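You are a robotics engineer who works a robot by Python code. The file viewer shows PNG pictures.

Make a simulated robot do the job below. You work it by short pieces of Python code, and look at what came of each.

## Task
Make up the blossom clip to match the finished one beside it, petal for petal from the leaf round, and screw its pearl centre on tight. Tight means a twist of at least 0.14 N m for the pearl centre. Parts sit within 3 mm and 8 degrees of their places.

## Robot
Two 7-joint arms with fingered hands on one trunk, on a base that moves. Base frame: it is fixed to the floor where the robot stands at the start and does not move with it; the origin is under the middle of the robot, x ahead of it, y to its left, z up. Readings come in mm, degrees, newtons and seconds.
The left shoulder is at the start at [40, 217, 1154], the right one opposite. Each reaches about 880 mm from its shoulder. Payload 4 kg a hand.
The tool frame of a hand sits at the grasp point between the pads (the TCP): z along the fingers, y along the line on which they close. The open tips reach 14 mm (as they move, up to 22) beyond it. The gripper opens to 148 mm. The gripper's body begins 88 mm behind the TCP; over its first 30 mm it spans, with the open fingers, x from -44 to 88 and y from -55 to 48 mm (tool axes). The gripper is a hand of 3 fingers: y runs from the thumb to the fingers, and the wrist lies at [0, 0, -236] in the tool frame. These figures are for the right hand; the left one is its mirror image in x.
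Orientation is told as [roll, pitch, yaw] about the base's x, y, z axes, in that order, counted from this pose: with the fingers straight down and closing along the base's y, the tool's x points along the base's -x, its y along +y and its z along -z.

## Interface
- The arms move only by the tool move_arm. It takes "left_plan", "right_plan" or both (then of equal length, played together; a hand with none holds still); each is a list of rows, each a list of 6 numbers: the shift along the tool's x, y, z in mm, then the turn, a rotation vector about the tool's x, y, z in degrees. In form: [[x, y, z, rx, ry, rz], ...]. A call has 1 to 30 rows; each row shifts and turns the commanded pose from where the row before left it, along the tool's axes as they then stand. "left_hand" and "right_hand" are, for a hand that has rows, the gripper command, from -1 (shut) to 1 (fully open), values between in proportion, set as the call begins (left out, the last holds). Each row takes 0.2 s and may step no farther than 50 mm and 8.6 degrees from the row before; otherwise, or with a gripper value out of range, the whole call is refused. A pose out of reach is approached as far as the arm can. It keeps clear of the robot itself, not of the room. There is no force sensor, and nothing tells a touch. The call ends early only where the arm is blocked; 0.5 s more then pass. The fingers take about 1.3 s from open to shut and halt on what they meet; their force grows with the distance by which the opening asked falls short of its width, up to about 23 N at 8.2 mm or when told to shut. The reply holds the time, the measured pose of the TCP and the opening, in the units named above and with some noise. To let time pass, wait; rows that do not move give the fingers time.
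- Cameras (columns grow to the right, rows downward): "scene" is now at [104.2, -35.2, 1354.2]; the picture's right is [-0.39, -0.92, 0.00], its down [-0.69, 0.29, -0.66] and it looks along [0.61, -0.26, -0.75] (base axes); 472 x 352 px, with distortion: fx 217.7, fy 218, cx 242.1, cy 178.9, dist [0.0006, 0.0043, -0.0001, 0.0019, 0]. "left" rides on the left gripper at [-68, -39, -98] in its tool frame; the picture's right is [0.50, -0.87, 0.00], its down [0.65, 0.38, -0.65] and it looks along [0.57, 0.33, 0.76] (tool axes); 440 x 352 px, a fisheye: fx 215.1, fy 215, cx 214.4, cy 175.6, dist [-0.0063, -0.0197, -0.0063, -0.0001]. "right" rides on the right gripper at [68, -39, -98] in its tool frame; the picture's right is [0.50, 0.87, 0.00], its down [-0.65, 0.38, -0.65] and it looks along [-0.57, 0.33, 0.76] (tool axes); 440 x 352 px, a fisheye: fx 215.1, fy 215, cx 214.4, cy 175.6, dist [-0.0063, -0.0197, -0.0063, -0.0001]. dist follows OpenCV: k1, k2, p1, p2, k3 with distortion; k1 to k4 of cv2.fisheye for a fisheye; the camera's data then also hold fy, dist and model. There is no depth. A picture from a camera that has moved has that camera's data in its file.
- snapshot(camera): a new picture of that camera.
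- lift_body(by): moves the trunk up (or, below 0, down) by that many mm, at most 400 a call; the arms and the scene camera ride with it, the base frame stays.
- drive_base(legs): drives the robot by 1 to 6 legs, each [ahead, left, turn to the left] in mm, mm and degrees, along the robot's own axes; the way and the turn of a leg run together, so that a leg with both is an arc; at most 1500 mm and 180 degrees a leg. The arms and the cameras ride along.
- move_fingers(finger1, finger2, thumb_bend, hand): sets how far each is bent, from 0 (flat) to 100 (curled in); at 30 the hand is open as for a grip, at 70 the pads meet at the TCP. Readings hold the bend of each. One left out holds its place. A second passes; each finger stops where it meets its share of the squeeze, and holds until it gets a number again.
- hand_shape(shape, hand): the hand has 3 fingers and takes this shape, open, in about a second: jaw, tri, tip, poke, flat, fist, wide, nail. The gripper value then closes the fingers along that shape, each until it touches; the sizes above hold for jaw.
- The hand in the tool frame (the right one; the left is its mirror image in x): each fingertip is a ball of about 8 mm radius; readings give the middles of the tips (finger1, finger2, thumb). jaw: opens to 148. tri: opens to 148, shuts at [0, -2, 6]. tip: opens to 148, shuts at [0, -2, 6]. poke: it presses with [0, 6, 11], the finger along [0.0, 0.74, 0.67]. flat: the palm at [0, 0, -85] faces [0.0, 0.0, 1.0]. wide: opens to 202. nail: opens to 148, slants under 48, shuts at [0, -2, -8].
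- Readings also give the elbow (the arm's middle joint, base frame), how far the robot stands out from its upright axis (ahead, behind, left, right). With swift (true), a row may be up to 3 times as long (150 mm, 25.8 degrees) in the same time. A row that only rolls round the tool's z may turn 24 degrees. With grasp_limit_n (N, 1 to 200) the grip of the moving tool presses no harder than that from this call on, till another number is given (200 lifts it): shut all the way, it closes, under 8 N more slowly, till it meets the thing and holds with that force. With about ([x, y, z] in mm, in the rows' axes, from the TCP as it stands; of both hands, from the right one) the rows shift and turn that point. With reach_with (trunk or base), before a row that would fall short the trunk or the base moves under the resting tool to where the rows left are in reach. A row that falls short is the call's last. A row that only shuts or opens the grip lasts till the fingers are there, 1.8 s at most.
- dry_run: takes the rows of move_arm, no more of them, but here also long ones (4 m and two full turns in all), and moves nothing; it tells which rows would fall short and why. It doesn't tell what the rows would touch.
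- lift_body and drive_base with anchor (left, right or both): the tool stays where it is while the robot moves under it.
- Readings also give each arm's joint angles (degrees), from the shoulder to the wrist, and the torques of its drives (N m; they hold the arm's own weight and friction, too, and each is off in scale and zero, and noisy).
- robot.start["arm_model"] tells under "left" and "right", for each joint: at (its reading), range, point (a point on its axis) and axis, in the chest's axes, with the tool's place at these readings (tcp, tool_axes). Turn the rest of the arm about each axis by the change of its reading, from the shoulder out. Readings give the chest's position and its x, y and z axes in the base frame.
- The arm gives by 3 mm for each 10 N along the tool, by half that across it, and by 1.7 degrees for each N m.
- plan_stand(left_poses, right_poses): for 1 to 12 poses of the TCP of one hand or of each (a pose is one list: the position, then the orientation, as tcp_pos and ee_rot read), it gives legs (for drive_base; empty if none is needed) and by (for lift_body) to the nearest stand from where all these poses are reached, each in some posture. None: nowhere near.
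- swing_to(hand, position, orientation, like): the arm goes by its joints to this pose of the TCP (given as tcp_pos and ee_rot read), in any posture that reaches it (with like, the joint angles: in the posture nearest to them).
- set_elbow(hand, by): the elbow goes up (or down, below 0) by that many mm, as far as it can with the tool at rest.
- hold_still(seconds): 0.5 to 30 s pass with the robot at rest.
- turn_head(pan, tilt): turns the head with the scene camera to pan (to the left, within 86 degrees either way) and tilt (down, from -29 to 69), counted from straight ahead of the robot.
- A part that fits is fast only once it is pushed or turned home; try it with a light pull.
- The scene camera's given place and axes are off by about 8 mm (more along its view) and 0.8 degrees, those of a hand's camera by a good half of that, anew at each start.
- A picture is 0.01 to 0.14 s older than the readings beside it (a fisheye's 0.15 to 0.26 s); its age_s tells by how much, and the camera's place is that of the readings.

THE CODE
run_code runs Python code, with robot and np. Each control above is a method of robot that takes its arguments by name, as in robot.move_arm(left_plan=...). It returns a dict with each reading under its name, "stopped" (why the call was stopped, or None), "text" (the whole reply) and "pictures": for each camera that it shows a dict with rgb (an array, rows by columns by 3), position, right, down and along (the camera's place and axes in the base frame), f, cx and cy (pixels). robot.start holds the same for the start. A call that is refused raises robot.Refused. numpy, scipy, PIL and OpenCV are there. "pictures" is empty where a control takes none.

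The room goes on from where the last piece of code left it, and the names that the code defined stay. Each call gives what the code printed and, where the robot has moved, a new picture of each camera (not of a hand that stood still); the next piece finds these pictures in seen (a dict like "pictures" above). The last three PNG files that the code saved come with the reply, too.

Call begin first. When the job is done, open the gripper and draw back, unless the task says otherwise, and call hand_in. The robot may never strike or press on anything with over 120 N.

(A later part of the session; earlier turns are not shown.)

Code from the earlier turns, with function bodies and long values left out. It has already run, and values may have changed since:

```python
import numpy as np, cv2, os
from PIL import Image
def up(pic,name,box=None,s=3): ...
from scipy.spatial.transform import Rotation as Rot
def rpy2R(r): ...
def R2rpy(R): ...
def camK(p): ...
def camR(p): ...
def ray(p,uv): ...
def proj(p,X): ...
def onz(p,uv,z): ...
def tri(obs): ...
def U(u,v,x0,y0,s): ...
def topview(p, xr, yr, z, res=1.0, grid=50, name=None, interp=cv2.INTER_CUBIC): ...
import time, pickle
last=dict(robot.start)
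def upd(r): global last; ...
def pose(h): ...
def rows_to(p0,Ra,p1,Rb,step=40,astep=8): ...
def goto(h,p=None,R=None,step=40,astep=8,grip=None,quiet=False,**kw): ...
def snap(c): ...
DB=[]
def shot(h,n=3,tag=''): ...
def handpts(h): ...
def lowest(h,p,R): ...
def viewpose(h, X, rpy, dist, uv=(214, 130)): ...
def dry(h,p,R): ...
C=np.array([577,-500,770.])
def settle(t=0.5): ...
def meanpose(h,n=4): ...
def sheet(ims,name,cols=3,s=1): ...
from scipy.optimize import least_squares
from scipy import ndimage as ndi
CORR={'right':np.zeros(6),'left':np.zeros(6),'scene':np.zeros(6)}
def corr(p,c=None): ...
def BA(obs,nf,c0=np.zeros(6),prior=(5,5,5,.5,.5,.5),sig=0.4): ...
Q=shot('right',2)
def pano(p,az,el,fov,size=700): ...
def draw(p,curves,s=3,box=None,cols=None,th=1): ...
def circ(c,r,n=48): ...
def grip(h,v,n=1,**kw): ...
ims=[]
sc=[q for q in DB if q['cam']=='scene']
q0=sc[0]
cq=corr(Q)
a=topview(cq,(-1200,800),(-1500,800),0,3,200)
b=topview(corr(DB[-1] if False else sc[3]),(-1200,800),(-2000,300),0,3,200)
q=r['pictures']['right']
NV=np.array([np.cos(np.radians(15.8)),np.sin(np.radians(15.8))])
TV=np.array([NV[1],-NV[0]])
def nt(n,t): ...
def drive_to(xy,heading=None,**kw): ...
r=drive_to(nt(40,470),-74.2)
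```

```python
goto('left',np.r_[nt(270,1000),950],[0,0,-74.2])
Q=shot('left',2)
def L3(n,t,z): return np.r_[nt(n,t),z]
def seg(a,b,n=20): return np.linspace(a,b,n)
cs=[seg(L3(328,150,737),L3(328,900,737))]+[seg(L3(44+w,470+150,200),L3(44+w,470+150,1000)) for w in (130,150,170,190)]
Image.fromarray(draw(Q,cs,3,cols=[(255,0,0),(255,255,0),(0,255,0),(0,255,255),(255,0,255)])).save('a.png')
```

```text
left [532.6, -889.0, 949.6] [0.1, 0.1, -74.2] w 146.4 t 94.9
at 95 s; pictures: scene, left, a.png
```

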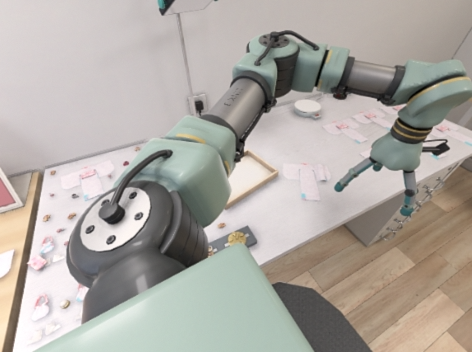

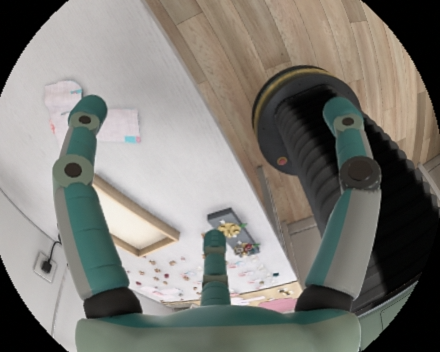

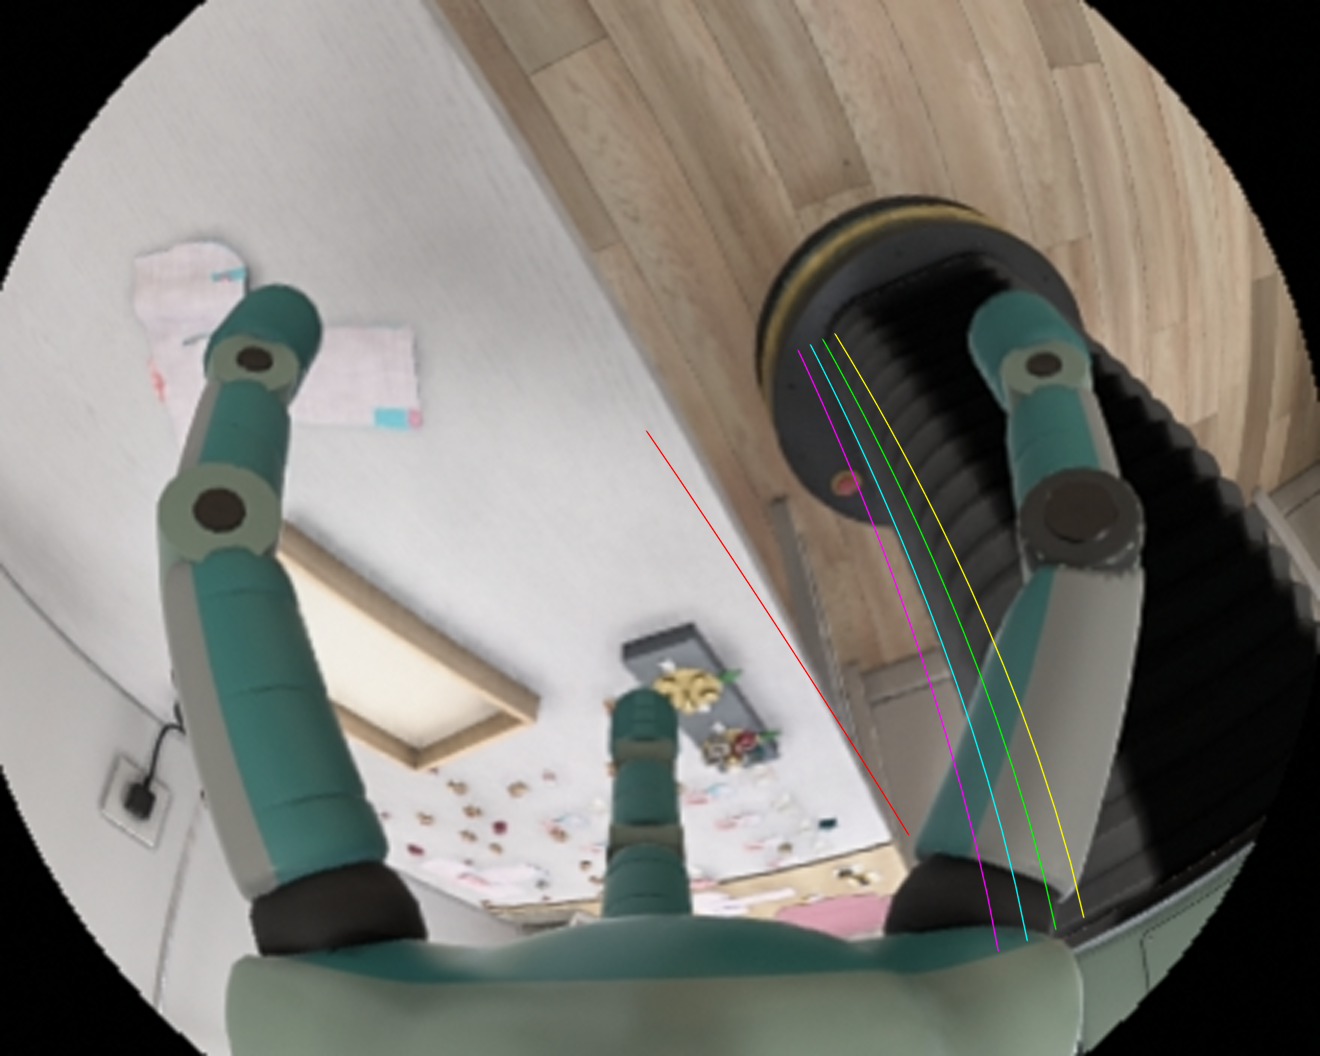

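```python
r=drive_to(nt(44,470),-75.8)
r=drive_to(nt(120,470))
Q=shot('left',1)
for rpy in [(0,0,-75),(0,0,-30),(0,0,15),(0,0,60),(0,0,105),(0,0,-120),(0,0,-165)]:
    p,R=viewpose('left',C,rpy,170)
    print(rpy,p,dry('left',p,R)['text'][:260])
```

```text
base 169.3 -440.5 -76.1 n,t 42.96405748313502 469.9540719736195
base 245.1 -422.9 -76.1 n,t 120.69231374056895 473.6578780131795
(0, 0, -75) [ 575.71 -502.94  821.16] left hand would fall short: row 1 (row 1: joint 4 at its end (1 is at the shoulder); short by 148.0 mm and 0.0 degrees; the last pose is in reach with the trunk moved by 150.0 mm; with reach_with the robot looks for a place from which the rows are in reach)
le
(0, 0, -30) [ 578.16 -502.99  821.16] left hand would fall short: row 1 (row 1: joint 4 at its end (1 is at the shoulder); short by 147.0 mm and 17.0 degrees; the last pose is in reach with the trunk moved by 150.0 mm; with reach_with the robot looks for a place from which the rows are in reach)
l
(0, 0, 15) [ 579.94 -501.29  821.16] left hand would fall short: row 1 (row 1: joint 4 at its end (1 is at the shoulder); short by 146.0 mm and 33.0 degrees; the last pose is in reach with the trunk moved by 150.0 mm; with reach_with the robot looks for a place from which the rows are in reach)
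l
(0, 0, 60) [ 579.99 -498.84  821.16] left hand would fall short: row 1 (row 1: joint 4 at its end (1 is at the shoulder); short by 150.0 mm and 51.0 degrees; the last pose is in reach with the trunk moved by 150.0 mm; with reach_with the robot looks for a place from which the rows are in reach)
l
(0, 0, 105) [ 578.29 -497.06  821.16] left hand would fall short: row 1 (row 1: joint 4 at its end (1 is at the shoulder); short by 152.0 mm and 68.0 degrees; the last pose is in reach with the trunk moved by 150.0 mm; with reach_with the robot looks for a place from which the rows are in reach)
l
(0, 0, -120) [ 574.01 -501.16  821.16] left hand would fall short: row 1 (row 1: joint 4 at its end (1 is at the shoulder); short by 151.0 mm and 17.0 degrees; the last pose is in reach with the trunk moved by 150.0 mm; with reach_with the robot looks for a place from which the rows are in reach)
l
(0, 0, -165) [ 574.06 -498.71  821.16] left hand would fall short: row 1 (row 1: joint 4 at its end (1 is at the shoulder); short by 153.0 mm and 33.0 degrees; the last pose is in reach with the trunk moved by 150.0 mm; with reach_with the robot looks for a place from which the rows are in reach)
l
at 98 s; pictures: scene, right, left
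```

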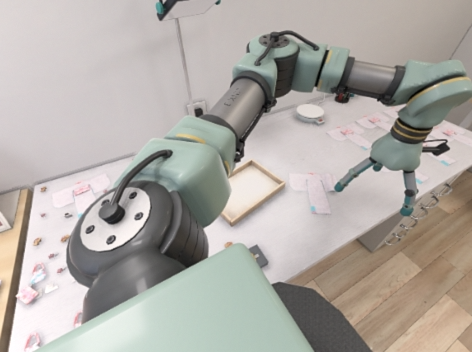

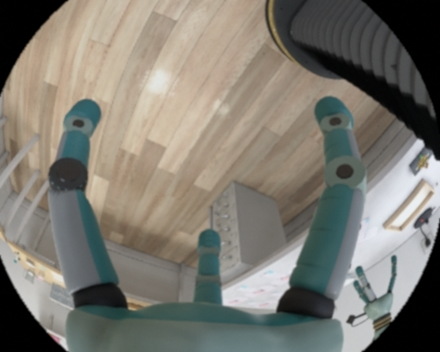

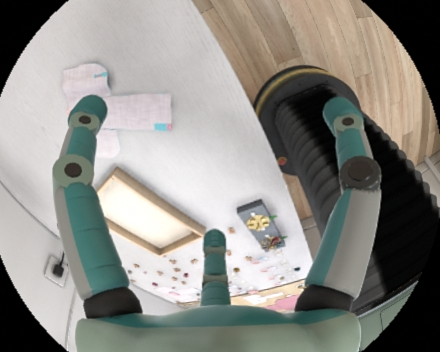

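```python
AM=robot.start['arm_model']
def fk_chest(h,q,allp=False):
    m=AM[h]; R=np.eye(3); t=np.zeros(3); pts=[];axs=[]
    for i in range(7):
        a=np.array(m['axis'][i]); a=a/np.linalg.norm(a); p=np.array(m['point'][i])
        pts.append(R@p+t); axs.append(R@a)
        Ri=Rot.from_rotvec(a*np.radians(q[i]-m['at'][i])).as_matrix()
        t=R@(p-Ri@p)+t; R=R@Ri
    T=np.array(m['tool_axes']).T
    out=(R@np.array(m['tcp'])+t,R@T)
    return out+(np.array(pts),np.array(axs)) if allp else out
def chest(): return np.array(last['chest position']),np.array(last['chest axes']).T
def fk(h,q=None,ch=None):
    if q is None: q=last[h+'_joint angles']
    c,A=chest() if ch is None else ch
    p,R=fk_chest(h,q); return c+A@p,A@R
for h in ['left','right']:
    p,R=fk(h); print(p,R2rpy(R),pose(h)[0],last[h+'_ee_rot'],last[h+'_joint angles'])
def ik(h,p,R,q0,ch=None,margin=4,it=60):
    c,A=chest() if ch is None else ch
    pc=A.T@(np.array(p)-c); Rc=A.T@R
    rg=np.array(AM[h]['range']); lo=rg[:,0]+margin; hi=rg[:,1]-margin
    q=np.clip(np.array(q0,float),lo,hi)
    for k in range(it):
        pp,RR,pts,axs=fk_chest(h,q,True)
        e=np.r_[pc-pp,200*Rot.from_matrix(Rc@RR.T).as_rotvec()]
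        if np.linalg.norm(e)<0.3: break
        J=np.r_[np.cross(axs,pp-pts).T,200*axs.T]
        for _ in range(3):
            dq=np.degrees(J.T@np.linalg.solve(J@J.T+100*np.eye(6),e))
            bad=((q<=lo+1e-6)&(dq<0))|((q>=hi-1e-6)&(dq>0))
            if not bad.any(): break
            J[:,bad]=0
        m=np.abs(dq).max()
        if m>15: dq*=15/m
        q=np.clip(q+dq,lo,hi)
    return q,np.linalg.norm(e),c+A@pts[3]
for rpy,p in [((0,0,-30),(850,-400,900)),((0,0,15),(850,-300,860)),((0,0,105),(850,-300,860)),((0,0,-75),(850,-300,860))]:
    print(ik('left',p,rpy2R(rpy),last['left_joint angles']))
    print(dry('left',np.array(p,float),rpy2R(rpy))['text'][:200])
```

```text
[ 591.57 -875.46  952.72] [  0.08  -0.09 -75.89] [ 590.9 -879.3  949.8] [0.2, 0.1, -76.0] [101.1, 40.2, -100.7, 93.4, -114.5, 104.0, -70.4]
[  -0.53 -888.99 1003.23] [ -0.21  -0.06 -76.24] [  -0.  -893.6  998.8] [-0.2, 0.2, -76.3] [99.0, 67.4, -83.9, 117.9, -124.9, 126.3, 97.2]
(array([ 100.28,  125.18,  -96.23,  118.16, -133.01,  116.31,  -89.73]), np.float64(0.00909558235894482), array([ 723.22, -151.85, 1115.09]))
every row is in reach
left fingertips at the last pose, as now bent (base frame): [[934.0, -399.0, 892.0], [811.0, -329.0, 893.0], [811.0, -471.0, 893.0]]
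(array([  96.22,  138.16, -100.63,  114.13, -129.47,  103.94,  -54.97]), np.float64(0.015225483189554596), array([ 658.19,  -98.13, 1118.65]))
every row is in reach
left fingertips at the last pose, as now bent (base frame): [[909.0, -242.0, 852.0], [772.0, -278.0, 853.0], [873.0, -379.0, 853.0]]
(array([ -16.14,  127.27,  -82.43,  104.21, -160.  ,  -35.18, -168.  ]), np.float64(45.53492512588463), array([ 774.73, -387.56, 1340.06]))
left hand would fall short: row 1 (row 1: joint 7 at its end (1 is at the shoulder); short by 269.0 mm and 75.0 degrees; another posture of the arm reaches the last pose; with reach_with the robot loo
(array([  93.82,  137.82, -100.74,  114.12, -127.11,  100.83, -143.3 ]), np.float64(0.006651993781354916), array([ 659.69,  -98.15, 1129.19]))
every row is in reach
left fingertips at the last pose, as now bent (base frame): [[909.0, -357.0, 852.0], [873.0, -220.0, 852.0], [772.0, -321.0, 853.0]]
at 98 s; pictures: scene
```

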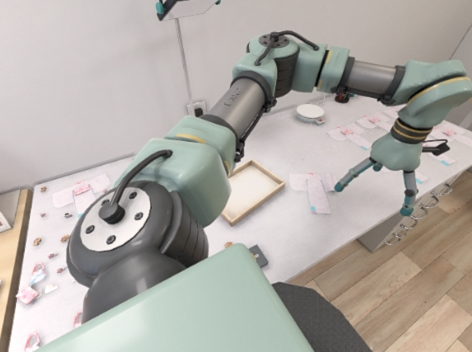

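```python
q=shot('scene',1)
print(tri([(sc[0],(65,31)),(q,(160,12))]),tri([(sc[0],(103,15)),(q,(217,0))]))
goto('left',[800,-620,930],[0,0,-30])
goto('left',[850,-330,860],[0,0,15])
print(last['left_joint angles'],last['left_elbow'])
Q=shot('left',3)
topview(Q,(650,1150),(-500,50),738,0.5,50,'a.png');
```

```text
(array([1067.08, -457.09, 1264.54]), [array([0.5, 0.8]), array([-0.3, -1.1])]) (array([1075.34, -608.94, 1291.46]), [array([1.8, 3.7]), array([-0.9, -5.4])])
left [803.5, -619.7, 929.1] [-0.2, 0.4, -29.6] w 146.4 t 100.8
left [851.3, -329.1, 859.3] [-0.1, -0.4, 14.7] w 146.4 t 103.0
[101.7, 135.7, -100.8, 116.4, -134.9, 111.0, -54.0] [673.7, -109.0, 1093.9]
at 103 s; pictures: scene, left, a.png
```

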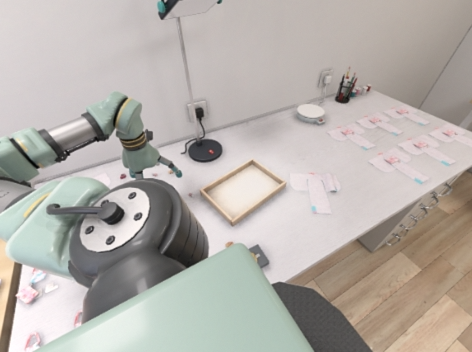

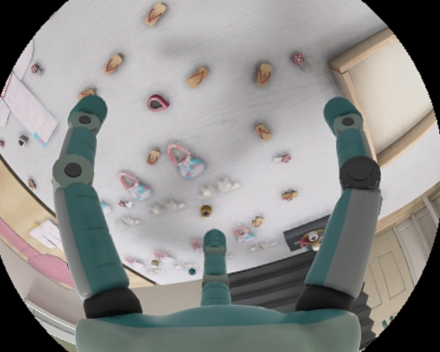

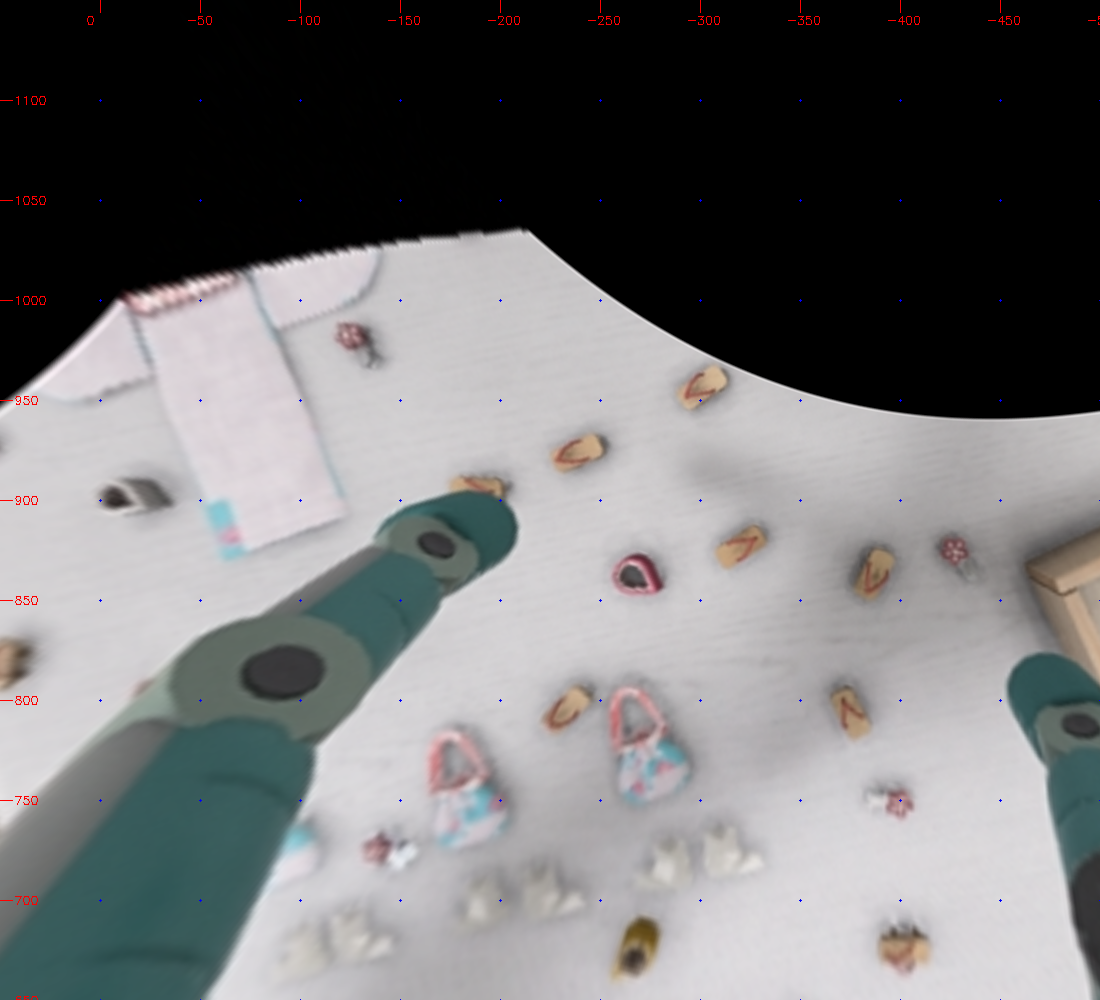

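```python
def fullshot(h,n=2,tag=''):
    settle(0.5); P=shot(h,n,tag); P['fk']=fk(h); return P
calL=[]
for rpy,d,z in [((0,0,15),(0,0),790),((0,0,-30),(10,0),790),((0,0,-75),(0,-15),795),((-12,0,-30),(20,20),830),((0,12,15),(30,0),820),((0,0,60),(0,0),790),((0,0,105),(-10,0),790),((0,-15,105),(0,0),820),((0,0,150),(0,0),790),((0,0,195),(0,10),790),((0,-20,195),(-20,0),830),((0,0,150),(-30,30),860)]:
    R=rpy2R(rpy); p=np.array([862+d[0],-268+d[1],z])
    assert lowest('left',p,R)>770
    t=dry('left',p,R)['text']
    if not t.startswith('every'): print('skip',rpy,t[:150]); continue
    goto('left',p,R); calL.append(fullshot('left',2,'calL'))
sheet([q['rgb'] for q in calL],'a.png',4)
sheet([topview(q,(842,882),(-288,-248),748,0.125,10) for q in calL],'b.png',4)
```

```text
left [860.7, -269.9, 791.4] [0.0, -0.1, 14.8] w 146.4 t 104.2
left [873.3, -267.8, 790.7] [-0.2, 0.3, -30.2] w 146.4 t 106.5
left [861.7, -282.2, 794.8] [0.1, -0.1, -75.0] w 146.4 t 108.9
left [882.3, -249.0, 829.7] [-12.2, -0.3, -29.8] w 146.4 t 111.0
left [893.1, -268.1, 819.7] [0.3, 12.1, 15.0] w 146.4 t 113.2
left [861.0, -267.5, 790.1] [0.2, 0.1, 60.1] w 146.4 t 115.5
left [852.4, -268.1, 789.7] [-0.4, 0.1, 105.0] w 146.4 t 117.7
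left [862.3, -267.8, 819.4] [0.2, -14.9, 104.8] w 146.4 t 119.2
left [862.6, -266.6, 789.3] [0.0, -0.1, 149.9] w 146.4 t 121.5
left [861.8, -260.0, 791.2] [-0.2, 0.0, -164.9] w 146.4 t 123.6
left [842.3, -266.6, 829.3] [0.1, -20.1, -165.0] w 146.4 t 125.2
left [830.4, -238.1, 861.0] [0.2, 0.1, 150.2] w 146.4 t 127.9
at 128 s; pictures: scene, left, a.png, b.png
```

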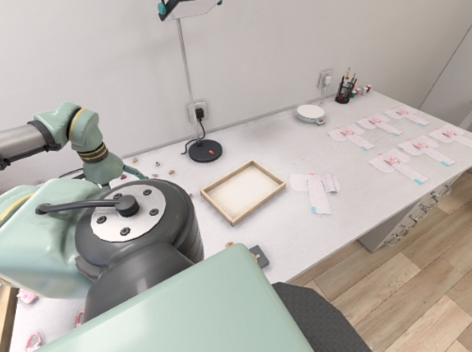

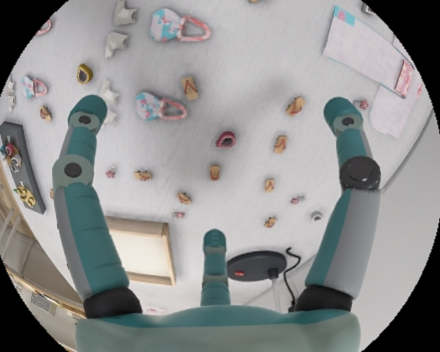

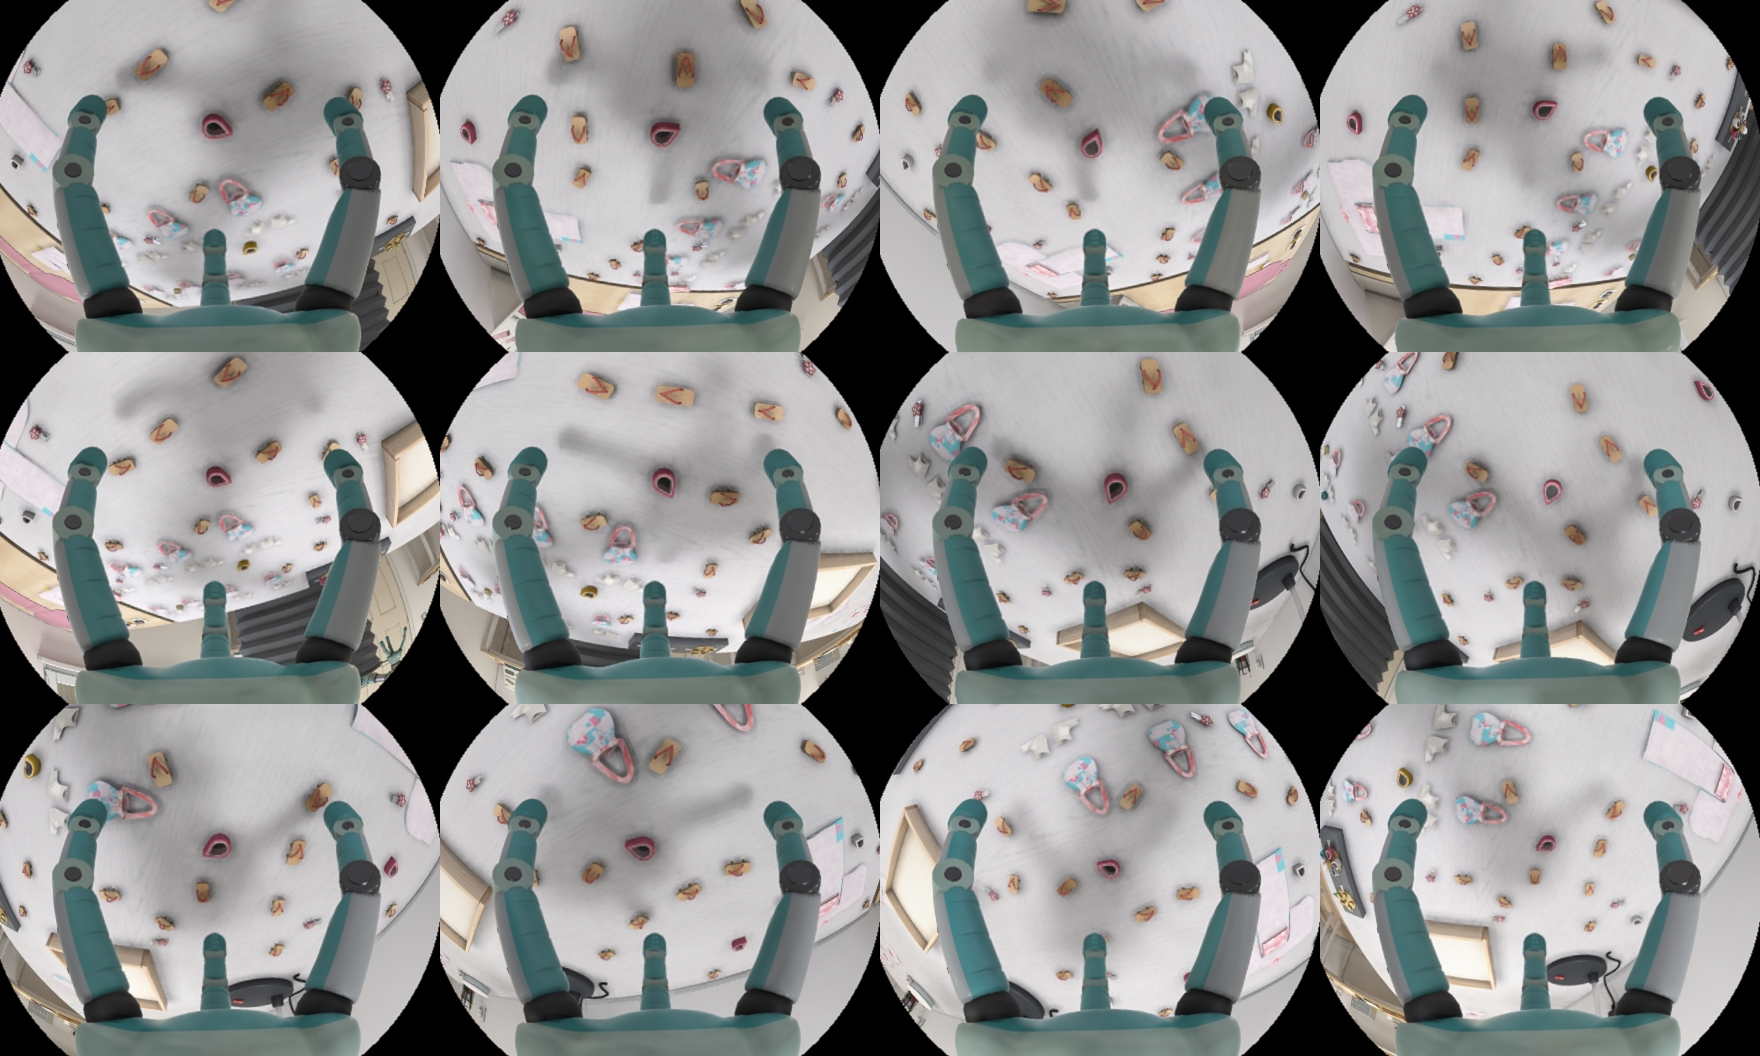

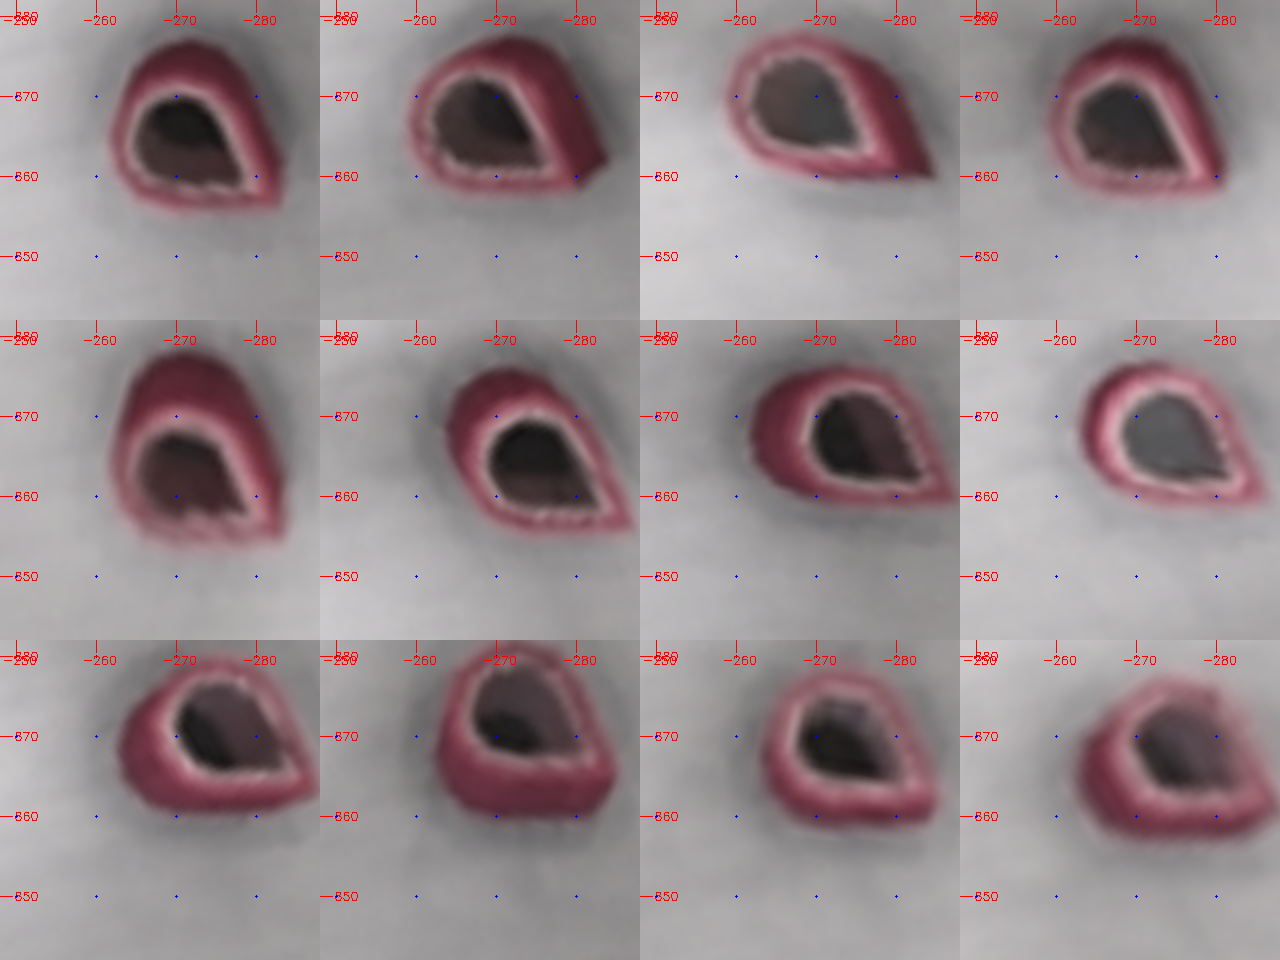

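```python
# hand mask for the open hand
def handmask(views):
    st=np.stack([q['rgb'].astype(float) for q in views]); med=np.median(st,0)
    teal=(med[...,1]-med[...,0]>6); dark=med.sum(-1)<260; 
    m=ndi.binary_fill_holes(ndi.binary_closing(teal|dark,iterations=4))
    m|=np.std(st.mean(-1)/np.median(st.mean(-1),(1,2))[:,None,None],0)<0.0
    return ndi.binary_dilation(m,iterations=7)
HM=handmask(calL); HM[300:]=True
def patch(p,c,half,res):
    g=np.arange(-half,half+1e-6,res); X,Y=np.meshgrid(c[0]+g,c[1]+g,indexing='ij')
    uv=proj(p,np.stack([X,Y,np.full_like(X,c[2])],-1)).astype(np.float32)
    im=cv2.remap(p['rgb'].astype(np.float32),uv[...,0],uv[...,1],cv2.INTER_LINEAR)
    return im,X,Y,uv
def blob(p,c,half=24,mask=None):
    im,X,Y,uv=patch(p,c,half,0.4)
    if uv[...,0].min()<2 or uv[...,0].max()>437 or uv[...,1].min()<2 or uv[...,1].max()>349: return None
    w=im[...,0]-0.5*(im[...,1]+im[...,2])*0-im[...,2]
    w=np.maximum(w,im[...,0]-im[...,1])/(np.median(im)+1)
    w=w-np.median(w); lab,n=ndi.label(w>0.4*np.percentile(w,97))
    if n==0: return None
    k=np.argmax(ndi.sum(np.exp(-((X-c[0])**2+(Y-c[1])**2)/200),lab,range(1,n+1)))+1
    m=ndi.binary_fill_holes(lab==k)
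    md=ndi.binary_dilation(m,iterations=3)
    if md[0].any() or md[-1].any() or md[:,0].any() or md[:,-1].any(): return None
    if mask is not None and mask[uv[...,1][md].astype(int),uv[...,0][md].astype(int)].any(): return None
    if np.linalg.norm(p['position']-c)>300: return None
    return proj(p,[X[m].mean(),Y[m].mean(),c[2]])
F=np.array([(880,-322,745),(927,-242,745),(960,-303,745),(800,-237,745),(908,-192,745),(868,-390,745),(797,-377,745),(866,-273,744)],float)
def BA2(obs,views,X0,c0,prior=(5,5,5,.6,.6,.6),sig=0.3,vs=(0.7,0.15)):
    ids={q['id']:k for k,q in enumerate(views)}; nf=len(X0); nv=len(views)
    G=[(q,[j for qq,j,uv in obs if qq is q],np.array([uv for qq,j,uv in obs if qq is q])) for q in views]
    def f(x):
        X=x[6:6+3*nf].reshape(-1,3); D=x[6+3*nf:].reshape(-1,6); r=[]
        for k,(q,js,uv) in enumerate(G):
            if len(js): r.append(((proj(corr(corr(q,x[:6]),D[k]),X[js])-uv)/sig).ravel())
        return np.r_[np.concatenate(r),x[:6]/prior,(D/np.repeat(vs,3)).ravel()]
    s=least_squares(f,np.r_[c0,np.ravel(X0),np.zeros(6*nv)])
    cov=np.linalg.inv(s.jac.T@s.jac)
    return s.x[:6],s.x[6:6+3*nf].reshape(-1,3),s.x[6+3*nf:].reshape(-1,6),s.fun[:2*len(obs)].reshape(-1,2)*sig,np.sqrt(np.diag(cov))
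for it in range(2):
    obs=[]
    for q in calL:
        for j,c in enumerate(F):
            uv=blob(corr(q),c,24,HM)
            if uv is not None: obs.append((q,j,uv))
    c,F,D,res,sd=BA2(obs,calL,F,CORR['left'],sig=0.4)
    CORR['left']=c
    print(len(obs),c,sd[:6],np.sqrt((res**2).mean()))
print(F)
for q,d in zip(calL,D):
    p,R=q['tcp']; pf,Rf=q['fk']
    off=np.array([-68.6,-39.2,-98])
    print(q['id'],'vision',camR(q)@d[:3],d[3:],'tcp',p+R@off-q['position'],'fk',pf+Rf@off-q['position'])
```

```text
57 [-1.46 -1.5  -6.38 -0.21  0.45  0.09] [0.82 1.27 2.14 0.16 0.3  0.36] 0.10365269175601013
56 [-1.46 -1.51 -6.19 -0.21  0.46  0.07] [0.83 1.27 2.18 0.16 0.3  0.37] 0.10588415231463362
[[ 881.19 -323.47  747.05]
 [ 927.57 -243.81  747.08]
 [ 959.63 -305.09  747.03]
 [ 801.68 -238.23  747.12]
 [ 909.67 -194.83  747.17]
 [ 867.38 -389.14  747.3 ]
 [ 798.45 -377.7   746.91]
 [ 867.43 -272.98  748.21]]
27 vision [-0.02 -0.1   0.07] [0.   0.02 0.  ] tcp [0.17 1.08 0.12] fk [1.11 5.36 1.12]
28 vision [-0.42  0.05 -0.2 ] [ 0.01 -0.01  0.04] tcp [-0.76  0.54  0.01] fk [-0.57  4.67  0.75]
29 vision [ 0.06  0.06 -0.18] [ 0.   -0.01 -0.01] tcp [-0.29  1.48  0.25] fk [1.07 3.43 0.7 ]
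30 vision [ 0.17 -0.39  0.2 ] [ 0.05  0.05 -0.02] tcp [0.31 0.4  0.43] fk [-0.28  3.94  1.49]
31 vision [ 0.04  0.34 -0.18] [-0.   -0.02 -0.07] tcp [ 1.31  0.91 -1.19] fk [ 0.05  5.64 -1.41]
32 vision [ 0.32  0.37 -0.44] [ 0.07 -0.03 -0.04] tcp [ 0.41  2.49 -0.29] fk [-0.02  6.56 -0.88]
33 vision [-0.12 -0.27  0.47] [-0.05  0.02  0.  ] tcp [-0.86  0.86  1.25] fk [0.24 4.7  0.41]
34 vision [-0.28 -0.28  0.15] [-0.06 -0.04  0.01] tcp [-1.21 -0.28  0.68] fk [-0.25  4.59 -0.37]
35 vision [-0.42  0.18  0.05] [ 0.   -0.05  0.03] tcp [-1.02  2.3   0.22] fk [-1.24  5.97 -0.6 ]
36 vision [-0.22  0.01 -0.22] [ 0.07 -0.03 -0.  ] tcp [-0.42 -0.02  0.24] fk [-0.32  4.99 -0.92]
37 vision [0.23 0.02 0.27] [-0.05  0.    0.03] tcp [0.27 0.4  0.7 ] fk [0.92 4.6  0.09]
38 vision [0.67 0.   0.01] [-0.06  0.11  0.02] tcp [-0.53  0.89  0.14] fk [ 0.18  5.25 -0.34]
at 128 s; pictures: none, as the robot has not moved
```

```python
for vs in [(0.02,0.005),(0.2,0.03)]:
    c,F2,D,res,sd=BA2(obs,calL,F,CORR['left'],sig=0.2,vs=vs)
    print(c,sd[:6],np.sqrt((res**2).mean()),F2[:,2])
print(np.array([camR(q).T@np.eye(3) @ q['tcp'][1] for q in calL]).mean(0).T*1)
offs=np.array([q['tcp'][1].T@(q['position']-q['tcp'][0]) for q in calL]); print(offs.mean(0),offs.std(0))
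Rct=Rot.from_matrix(np.array([q['tcp'][1].T@camR(q) for q in calL])); print(Rct.mean().as_matrix()*100, (Rct*Rct.mean().inv()).as_rotvec(degrees=True).std(0))
# look at the fingers in the picture against their readings
q=calL[5]; p,R=q['tcp']
def sphere_outline(p,c,r,n=40):
    d=c-p['position']; L=np.linalg.norm(d); d=d/L; a=np.cross(d,[0.3,0.5,0.8]); a/=np.linalg.norm(a); b=np.cross(d,a)
    t=np.linspace(0,2*np.pi,n); return c-d*r*r/L+r*np.sqrt(1-(r/L)**2)*(np.cos(t)[:,None]*a+np.sin(t)[:,None]*b)
cq=corr(q,c)
Image.fromarray(draw(cq,[sphere_outline(cq,p+R@np.array(t),8) for t in q['tips']],4,(60,80,380,270))).save('a.png')
```

```text
[ -1.98  -1.17 -10.27  -0.39   0.5    0.44] [0.21 0.26 0.48 0.05 0.07 0.1 ] 0.38571172394037656 [747.47 747.51 748.72 748.1  747.9  748.87 747.78 748.79]
[-1.94 -1.18 -7.7  -0.27  0.61  0.  ] [0.38 0.45 0.86 0.07 0.14 0.18] 0.13722857696314028 [747.5  747.55 747.77 747.7  747.72 748.08 747.48 748.7 ]
[[ 0.5   0.66  0.57]
 [-0.87  0.38  0.33]
 [ 0.   -0.65  0.76]]
[-68.04 -39.41 -97.75] [1.1  0.72 0.51]
[[ 49.99  65.57  56.58]
 [-86.61  37.78  32.74]
 [  0.09 -65.37  75.67]] [0.08 0.09 0.1 ]
at 128 s; pictures: a.png
```

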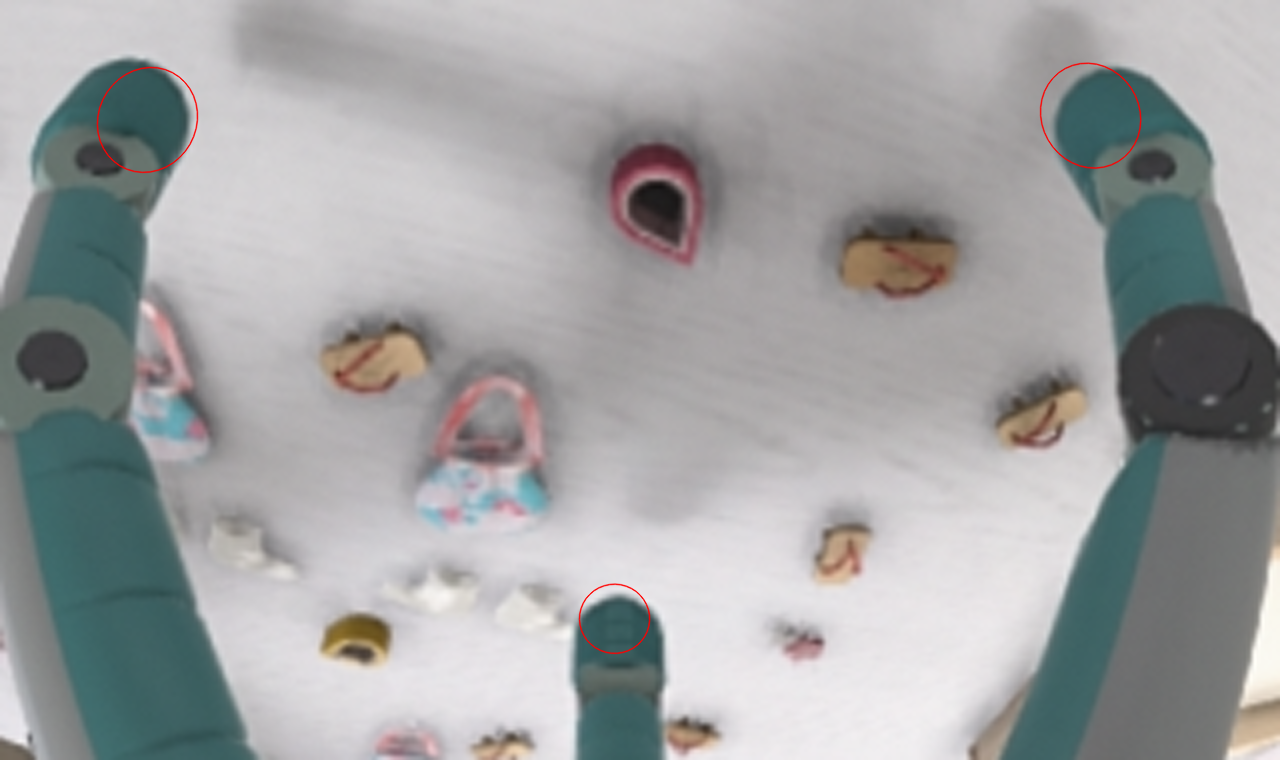

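```python
CORR['left']=np.array([-1.5,-1.4,-6.3,-0.22,0.48,0.06])
def tear(R,L,n=28,k=4):
    a=np.arccos(min(R/L,0.999)); t=np.linspace(a,2*np.pi-a,n)
    arc=R*np.c_[np.cos(t),np.sin(t)]; tip=np.array([L,0.])
    return np.r_[np.linspace(tip,arc[0],k,endpoint=False),arc,np.linspace(arc[-1],tip,k,endpoint=False)[1:]]
def T3(xy,z,pos,Rm): return np.c_[xy,np.full(len(xy),z)]@Rm.T+pos
def Rz(a): return Rot.from_euler('z',a,degrees=True).as_matrix()
SS=6
class Canvas:
    def __init__(s,cam,box):
        s.cam=cam; s.box=box; s.w=box[2]-box[0]; s.h=box[3]-box[1]; s.L=np.zeros((s.h*SS,s.w*SS),np.uint8)
    def px(s,X): return (proj(s.cam,X)-s.box[:2]+.5)*SS-.5
    def mask(s,X,hull=False):
        uv=s.px(X).astype(np.float32)
        if hull: uv=cv2.convexHull(uv)[:,0]
        # shrink by half a subpixel, as fillPoly includes its border
        c=uv.mean(0); d=uv-c; uv=uv-0.5*d/np.maximum(np.linalg.norm(d,axis=1)[:,None],1e-3)
        m=np.zeros_like(s.L); cv2.fillPoly(m,[np.round(uv*16).astype(np.int32)],1,cv2.LINE_8,4); return m.view(bool)
    def put(s,l,X,hull=False,clip=None):
        m=s.mask(X,hull)
        if clip is not None: m=m&clip
        s.L[m]=l; return m
    def masks(s,labs,sig):
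        out=[]
        for l in labs:
            m=cv2.resize((s.L==l).astype(np.float32),(s.w,s.h),interpolation=cv2.INTER_AREA)
            out.append(cv2.GaussianBlur(m,(0,0),sig,borderType=cv2.BORDER_REPLICATE))
        return out
PG=dict(Ro=8.1,Lo=15.0,Ri=5.6,Li=10.3,Rm=6.8,Lm=12.6,H=12.)
def put_petal(cv,pos,Rm,g,l0=1):
    # pos: centre of the round part in the top face
    o=tear(g['Ro'],g['Lo']); i=tear(g['Ri'],g['Li']); m=tear(g['Rm'],g['Lm'])
    cv.put(l0,np.r_[T3(o,0,pos,Rm),T3(o,-g['H'],pos,Rm)],True)
    cv.put(l0+1,T3(o,0,pos,Rm)); cv.put(l0+2,T3(m,0,pos,Rm))
    hm=cv.put(l0+3,T3(i,0,pos,Rm)); cv.put(l0+4,T3(i,-g['H'],pos,Rm),clip=hm)
def boxof(cam,X,pad=5):
    uv=proj(cam,X); return np.array([max(0,int(uv[:,0].min()-pad)),max(0,int(uv[:,1].min()-pad)),min(cam['rgb'].shape[1],int(uv[:,0].max()+pad+1)),min(cam['rgb'].shape[0],int(uv[:,1].max()+pad+1))])
SIG={'left':0.6,'right':1.0,'scene':0.6}
def photo_res(cv,labs,W,order,sig=None,extra=None,ret=False):
    b=cv.box; im=cv.cam['rgb'][b[1]:b[3],b[0]:b[2]].astype(np.float32)
    ms=cv.masks(labs,sig or SIG[cv.cam['cam']])
    v,u=np.mgrid[0:cv.h,0:cv.w]; u=u/cv.w*2-1; v=v/cv.h*2-1
    B=[];reg=[]
    for m,o in zip(ms,order):
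        bs=[1]+([u,v] if o>=1 else [])+([u*u,u*v,v*v] if o>=2 else [])
        B+=[m*t for t in bs]; reg+=[1e-3]+[3e-2]*(len(bs)-1)
    if extra:
        e=extra(ms); B+=e; reg+=[1e-2]*len(e)
    A=np.stack([x[W] for x in B],1); y=im[W]
    co=np.linalg.solve(A.T@A+np.diag(reg),A.T@y)
    if ret: return np.stack(B,-1)@co,im
    return (A@co-y).ravel()
def gn(f,x0,st,it=12,prior=None,hub=12,verbose=False):
    x=np.array(x0,float); st=np.array(st,float)
    def cost(r,x): 
        a=np.abs(r); c=np.where(a<hub,r*r,2*hub*a-hub*hub).sum()
        return c+(0 if prior is None else (((x-prior[0])/prior[1])**2).sum()*100)
    r=f(x); c0=cost(r,x); Hs=None
    for k in range(it):
        J=np.stack([(f(x+d)-f(x-d))/(2*d[i]) for i,d in enumerate(np.diag(st))],1)
        w=np.minimum(1,hub/np.maximum(np.abs(r),1e-6)); Hs=J.T@(J*w[:,None]); g=J.T@(r*w)
        if prior is not None: Hs=Hs+np.diag(100/np.array(prior[1])**2); g=g+100*(x-prior[0])/np.array(prior[1])**2
        dx=-np.linalg.solve(Hs+1e-4*np.diag(np.diag(Hs))+1e-9*np.eye(len(x)),g); best=None
        for a in (3,1.7,1,0.5):
            xn=x+a*dx; rn=f(xn); cn=cost(rn,xn)
            if cn<c0 and (best is None or cn<best[0]): best=(cn,xn,rn)
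        if best is None: break
        done=np.abs((best[1]-x)/st).max()<0.08
        c0,x,r=best
        if verbose: print(k,x,np.sqrt((r**2).mean()))
        if done: break
    return x,np.sqrt((r**2).mean()),np.sqrt(np.diag(np.linalg.inv(Hs+1e-9*np.eye(len(x)))))*np.sqrt((r**2).mean())*2
def aoextra(ms):
    a=1-ms[0]; return [ms[0]*cv2.GaussianBlur(a,(0,0),2.5),ms[0]*cv2.GaussianBlur(ms[1],(0,0),3)]
def petal_setup(cam,pos,ang,pad=4):
    o=tear(PG['Ro'],PG['Lo']); X=np.r_[T3(o,0,pos,Rz(ang)),T3(o,-PG['H'],pos,Rz(ang))]
    box=boxof(cam,X,pad+3); cv=Canvas(cam,box); cv.put(1,X,True)
    W=ndi.binary_dilation(cv.masks([1],0.5)[0]>0.3,iterations=pad)
    return box,W
def petal_res(cam,box,W,pos,Rm,g,ret=False,sig=None):
    cv=Canvas(cam,box); put_petal(cv,pos,Rm,g)
    return photo_res(cv,[0,1,2,3,4,5],W,[1,2,1,1,1,0],extra=aoextra,ret=ret,sig=sig)
cams=[corr(q) for q in calL[:10]]
x0=np.array([867.8,-271.5,754,-125.])
su=[petal_setup(c,x0[:3],x0[3]) for c in cams]
t=time.time()
XY=[]
for c,(b,W) in zip(cams,su):
    x,r,sd=gn(lambda x:petal_res(c,b,W,np.r_[x[:2],754],Rz(x[2]),PG),x0[[0,1,3]],[.2,.2,1.5]); XY.append(x); print(x,r,sd)
print(time.time()-t)
```

```text
[ 869.9  -271.65 -122.69] 7.300909894045332 [0.02 0.02 0.28]
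[ 869.69 -272.54 -121.54] 7.153501222158227 [0.03 0.03 0.29]
[ 867.89 -273.   -123.41] 7.012318653286276 [0.03 0.03 0.24]
[ 869.24 -271.12 -122.31] 6.765137650378281 [0.03 0.03 0.29]
[ 870.02 -271.97 -120.85] 8.088910482631892 [0.04 0.03 0.37]
[ 868.83 -271.45 -123.09] 8.256604765152325 [0.02 0.02 0.31]
[ 868.75 -269.38 -122.17] 6.598379588904792 [0.02 0.02 0.34]
[ 869.33 -270.1  -122.52] 6.721927707883361 [0.03 0.03 0.35]
[ 868.41 -270.69 -122.11] 8.827191095013744 [0.03 0.03 0.37]
[ 867.74 -270.97 -123.25] 6.37909201908043 [0.03 0.03 0.32]
1.5793383121490479
at 128 s; pictures: none, as the robot has not moved
```

```python
keys=['Ro','Lo','Ri','Li','Rm','Lm','H']
def joint(x):
    g=dict(zip(keys,x[:7])); 
    return np.concatenate([petal_res(c,b,W,np.r_[x[9+2*k:11+2*k],x[7]],Rz(x[8]),g) for k,(c,(b,W)) in enumerate(zip(cams,su))])
zt=752.5
XY=[gn(lambda x:petal_res(c,b,W,np.r_[x[:2],zt],Rz(x[2]),PG),x0[[0,1,3]],[.2,.2,1.5])[0] for c,(b,W) in zip(cams,su)]
x=np.r_[[PG[k] for k in keys],zt,-122.4,np.array(XY)[:,:2].ravel()]
pr=(x.copy(),np.r_[[5]*7,0.05,10,[5]*20])
x,r,sd=gn(joint,x,[.15,.3,.15,.3,.15,.3,.4,.3,1.5]+[.2]*20,prior=pr,it=8)
print(dict(zip(keys,x[:7].round(2))),x[7:9],r); print(x[9:].reshape(-1,2))
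PG=dict(zip(keys,x[:7]))
# triangulate the top centre
ob=[(c,proj(c,np.r_[x[9+2*k:11+2*k],x[7]])) for k,c in enumerate(cams)]
print(tri(ob))
ims=[]
for k in [0,2,4,6,9]:
    m,im=petal_res(cams[k],*su[k],np.r_[x[9+2*k:11+2*k],x[7]],Rz(x[8]),PG,ret=True)
    ims+=[np.clip(np.concatenate([im,m*su[k][1][...,None]],0),0,255).astype(np.uint8)]
sheet(ims,'a.png',5,7)
for s_ in (0.4,0.5,0.6,0.7,0.85): SIG['left']=s_; print(s_,np.sqrt((joint(x)**2).mean()))
```

```text
{'Ro': np.float64(8.37), 'Lo': np.float64(14.57), 'Ri': np.float64(5.49), 'Li': np.float64(9.81), 'Rm': np.float64(6.88), 'Lm': np.float64(12.63), 'H': np.float64(9.02)} [ 752.72 -122.56] 6.042555635385077
[[ 869.29 -271.55]
 [ 869.25 -272.03]
 [ 868.03 -272.3 ]
 [ 868.78 -271.06]
 [ 869.07 -272.06]
 [ 868.33 -271.89]
 [ 868.67 -270.  ]
 [ 869.13 -270.55]
 [ 868.64 -271.23]
 [ 868.3  -271.23]]
(array([ 868.62, -271.42,  751.81]), [array([0.1, 0.2]), array([0.2, 0.3]), array([-0.4,  0.4]), array([ 0.1, -0.5]), array([-0.7, -0.1]), array([-0.4, -1.2]), array([0.2, 1. ]), array([-0.3,  0.7]), array([-0.2, -0.5]), array([-0.1, -0.3])])
0.4 6.837003302281037
0.5 6.316612000855033
0.6 6.042555635385077
0.7 6.016430555103221
0.85 6.25843565377533
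at 128 s; pictures: a.png
```

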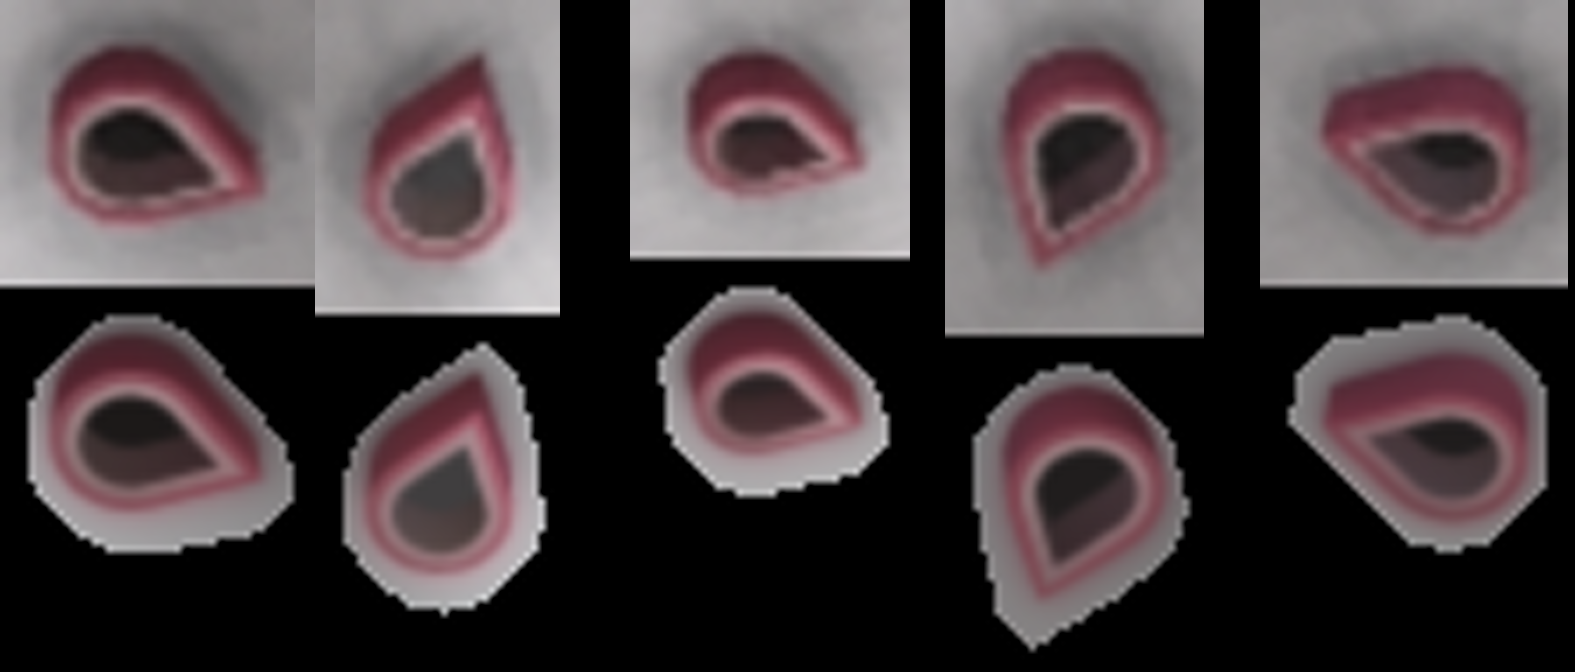

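```python
SIG['left']=0.65
goto('left',[862,-280,830],[0,0,-32.5])
upd(robot.hand_shape(shape='jaw',hand='left'))
def fing(h,f1=None,f2=None,th=None,show=True):
    a={k:float(v) for k,v in zip(['finger1','finger2','thumb_bend'],[f1,f2,th]) if v is not None}
    r=upd(robot.move_fingers(hand=h,**a))
    if show: print(a,last[h+'_bend'],last[h+'_fingertips'],last[h+'_gripper_width'])
    return r
FS=[]
for f,t in [(30,0),(50,10),(58,20),(61,30),(63,45),(65,45),(67,45),(70,15)]:
    fing('left',f,f,t); q=fullshot('left',2,'fing'); q['bend']=(f,f,t); FS.append(q)
sheet([q['rgb'] for q in FS],'a.png',4)
```

```text
left [863.3, -279.1, 829.5] [-0.2, 0.4, -32.4] w 146.4 t 136.1
{'finger1': 30.0, 'finger2': 30.0, 'thumb_bend': 0.0} [30.0, 30.0, 0.0] [[-70.1, 40.2, 6.5], [71.5, 41.2, 6.0], [0.6, -112.3, -14.6]] 154.5
{'finger1': 50.0, 'finger2': 50.0, 'thumb_bend': 10.0} [48.0, 45.0, 31.0] [[-41.9, 24.5, 7.4], [45.6, 26.0, 8.8], [0.2, -103.0, -7.2]] 119.9
{'finger1': 58.0, 'finger2': 58.0, 'thumb_bend': 20.0} [57.0, 57.0, 30.0] [[-27.8, 16.1, 6.4], [28.0, 15.8, 6.2], [0.3, -98.4, -1.5]] 103.0
{'finger1': 61.0, 'finger2': 61.0, 'thumb_bend': 30.0} [61.0, 61.0, 31.0] [[-21.3, 11.8, 5.7], [21.2, 12.5, 5.8], [0.0, -86.6, 4.6]] 86.0
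{'finger1': 63.0, 'finger2': 63.0, 'thumb_bend': 45.0} [63.0, 63.0, 45.0] [[-18.0, 11.1, 6.2], [18.1, 10.9, 6.2], [0.4, -54.4, 5.8]] 52.2
{'finger1': 65.0, 'finger2': 65.0, 'thumb_bend': 45.0} [65.0, 65.0, 45.0] [[-15.3, 8.0, 5.7], [14.5, 8.3, 5.6], [0.4, -54.4, 5.8]] 49.1
{'finger1': 67.0, 'finger2': 67.0, 'thumb_bend': 45.0} [67.0, 67.0, 45.0] [[-11.9, 6.6, 5.8], [12.3, 6.9, 6.1], [0.4, -54.4, 5.8]] 46.9
{'finger1': 70.0, 'finger2': 70.0, 'thumb_bend': 15.0} [70.0, 70.0, 33.0] [[-7.0, 4.2, 6.6], [8.0, 3.6, 6.1], [0.3, -90.4, 1.3]] 80.5
at 150 s; pictures: scene, left, a.png
```

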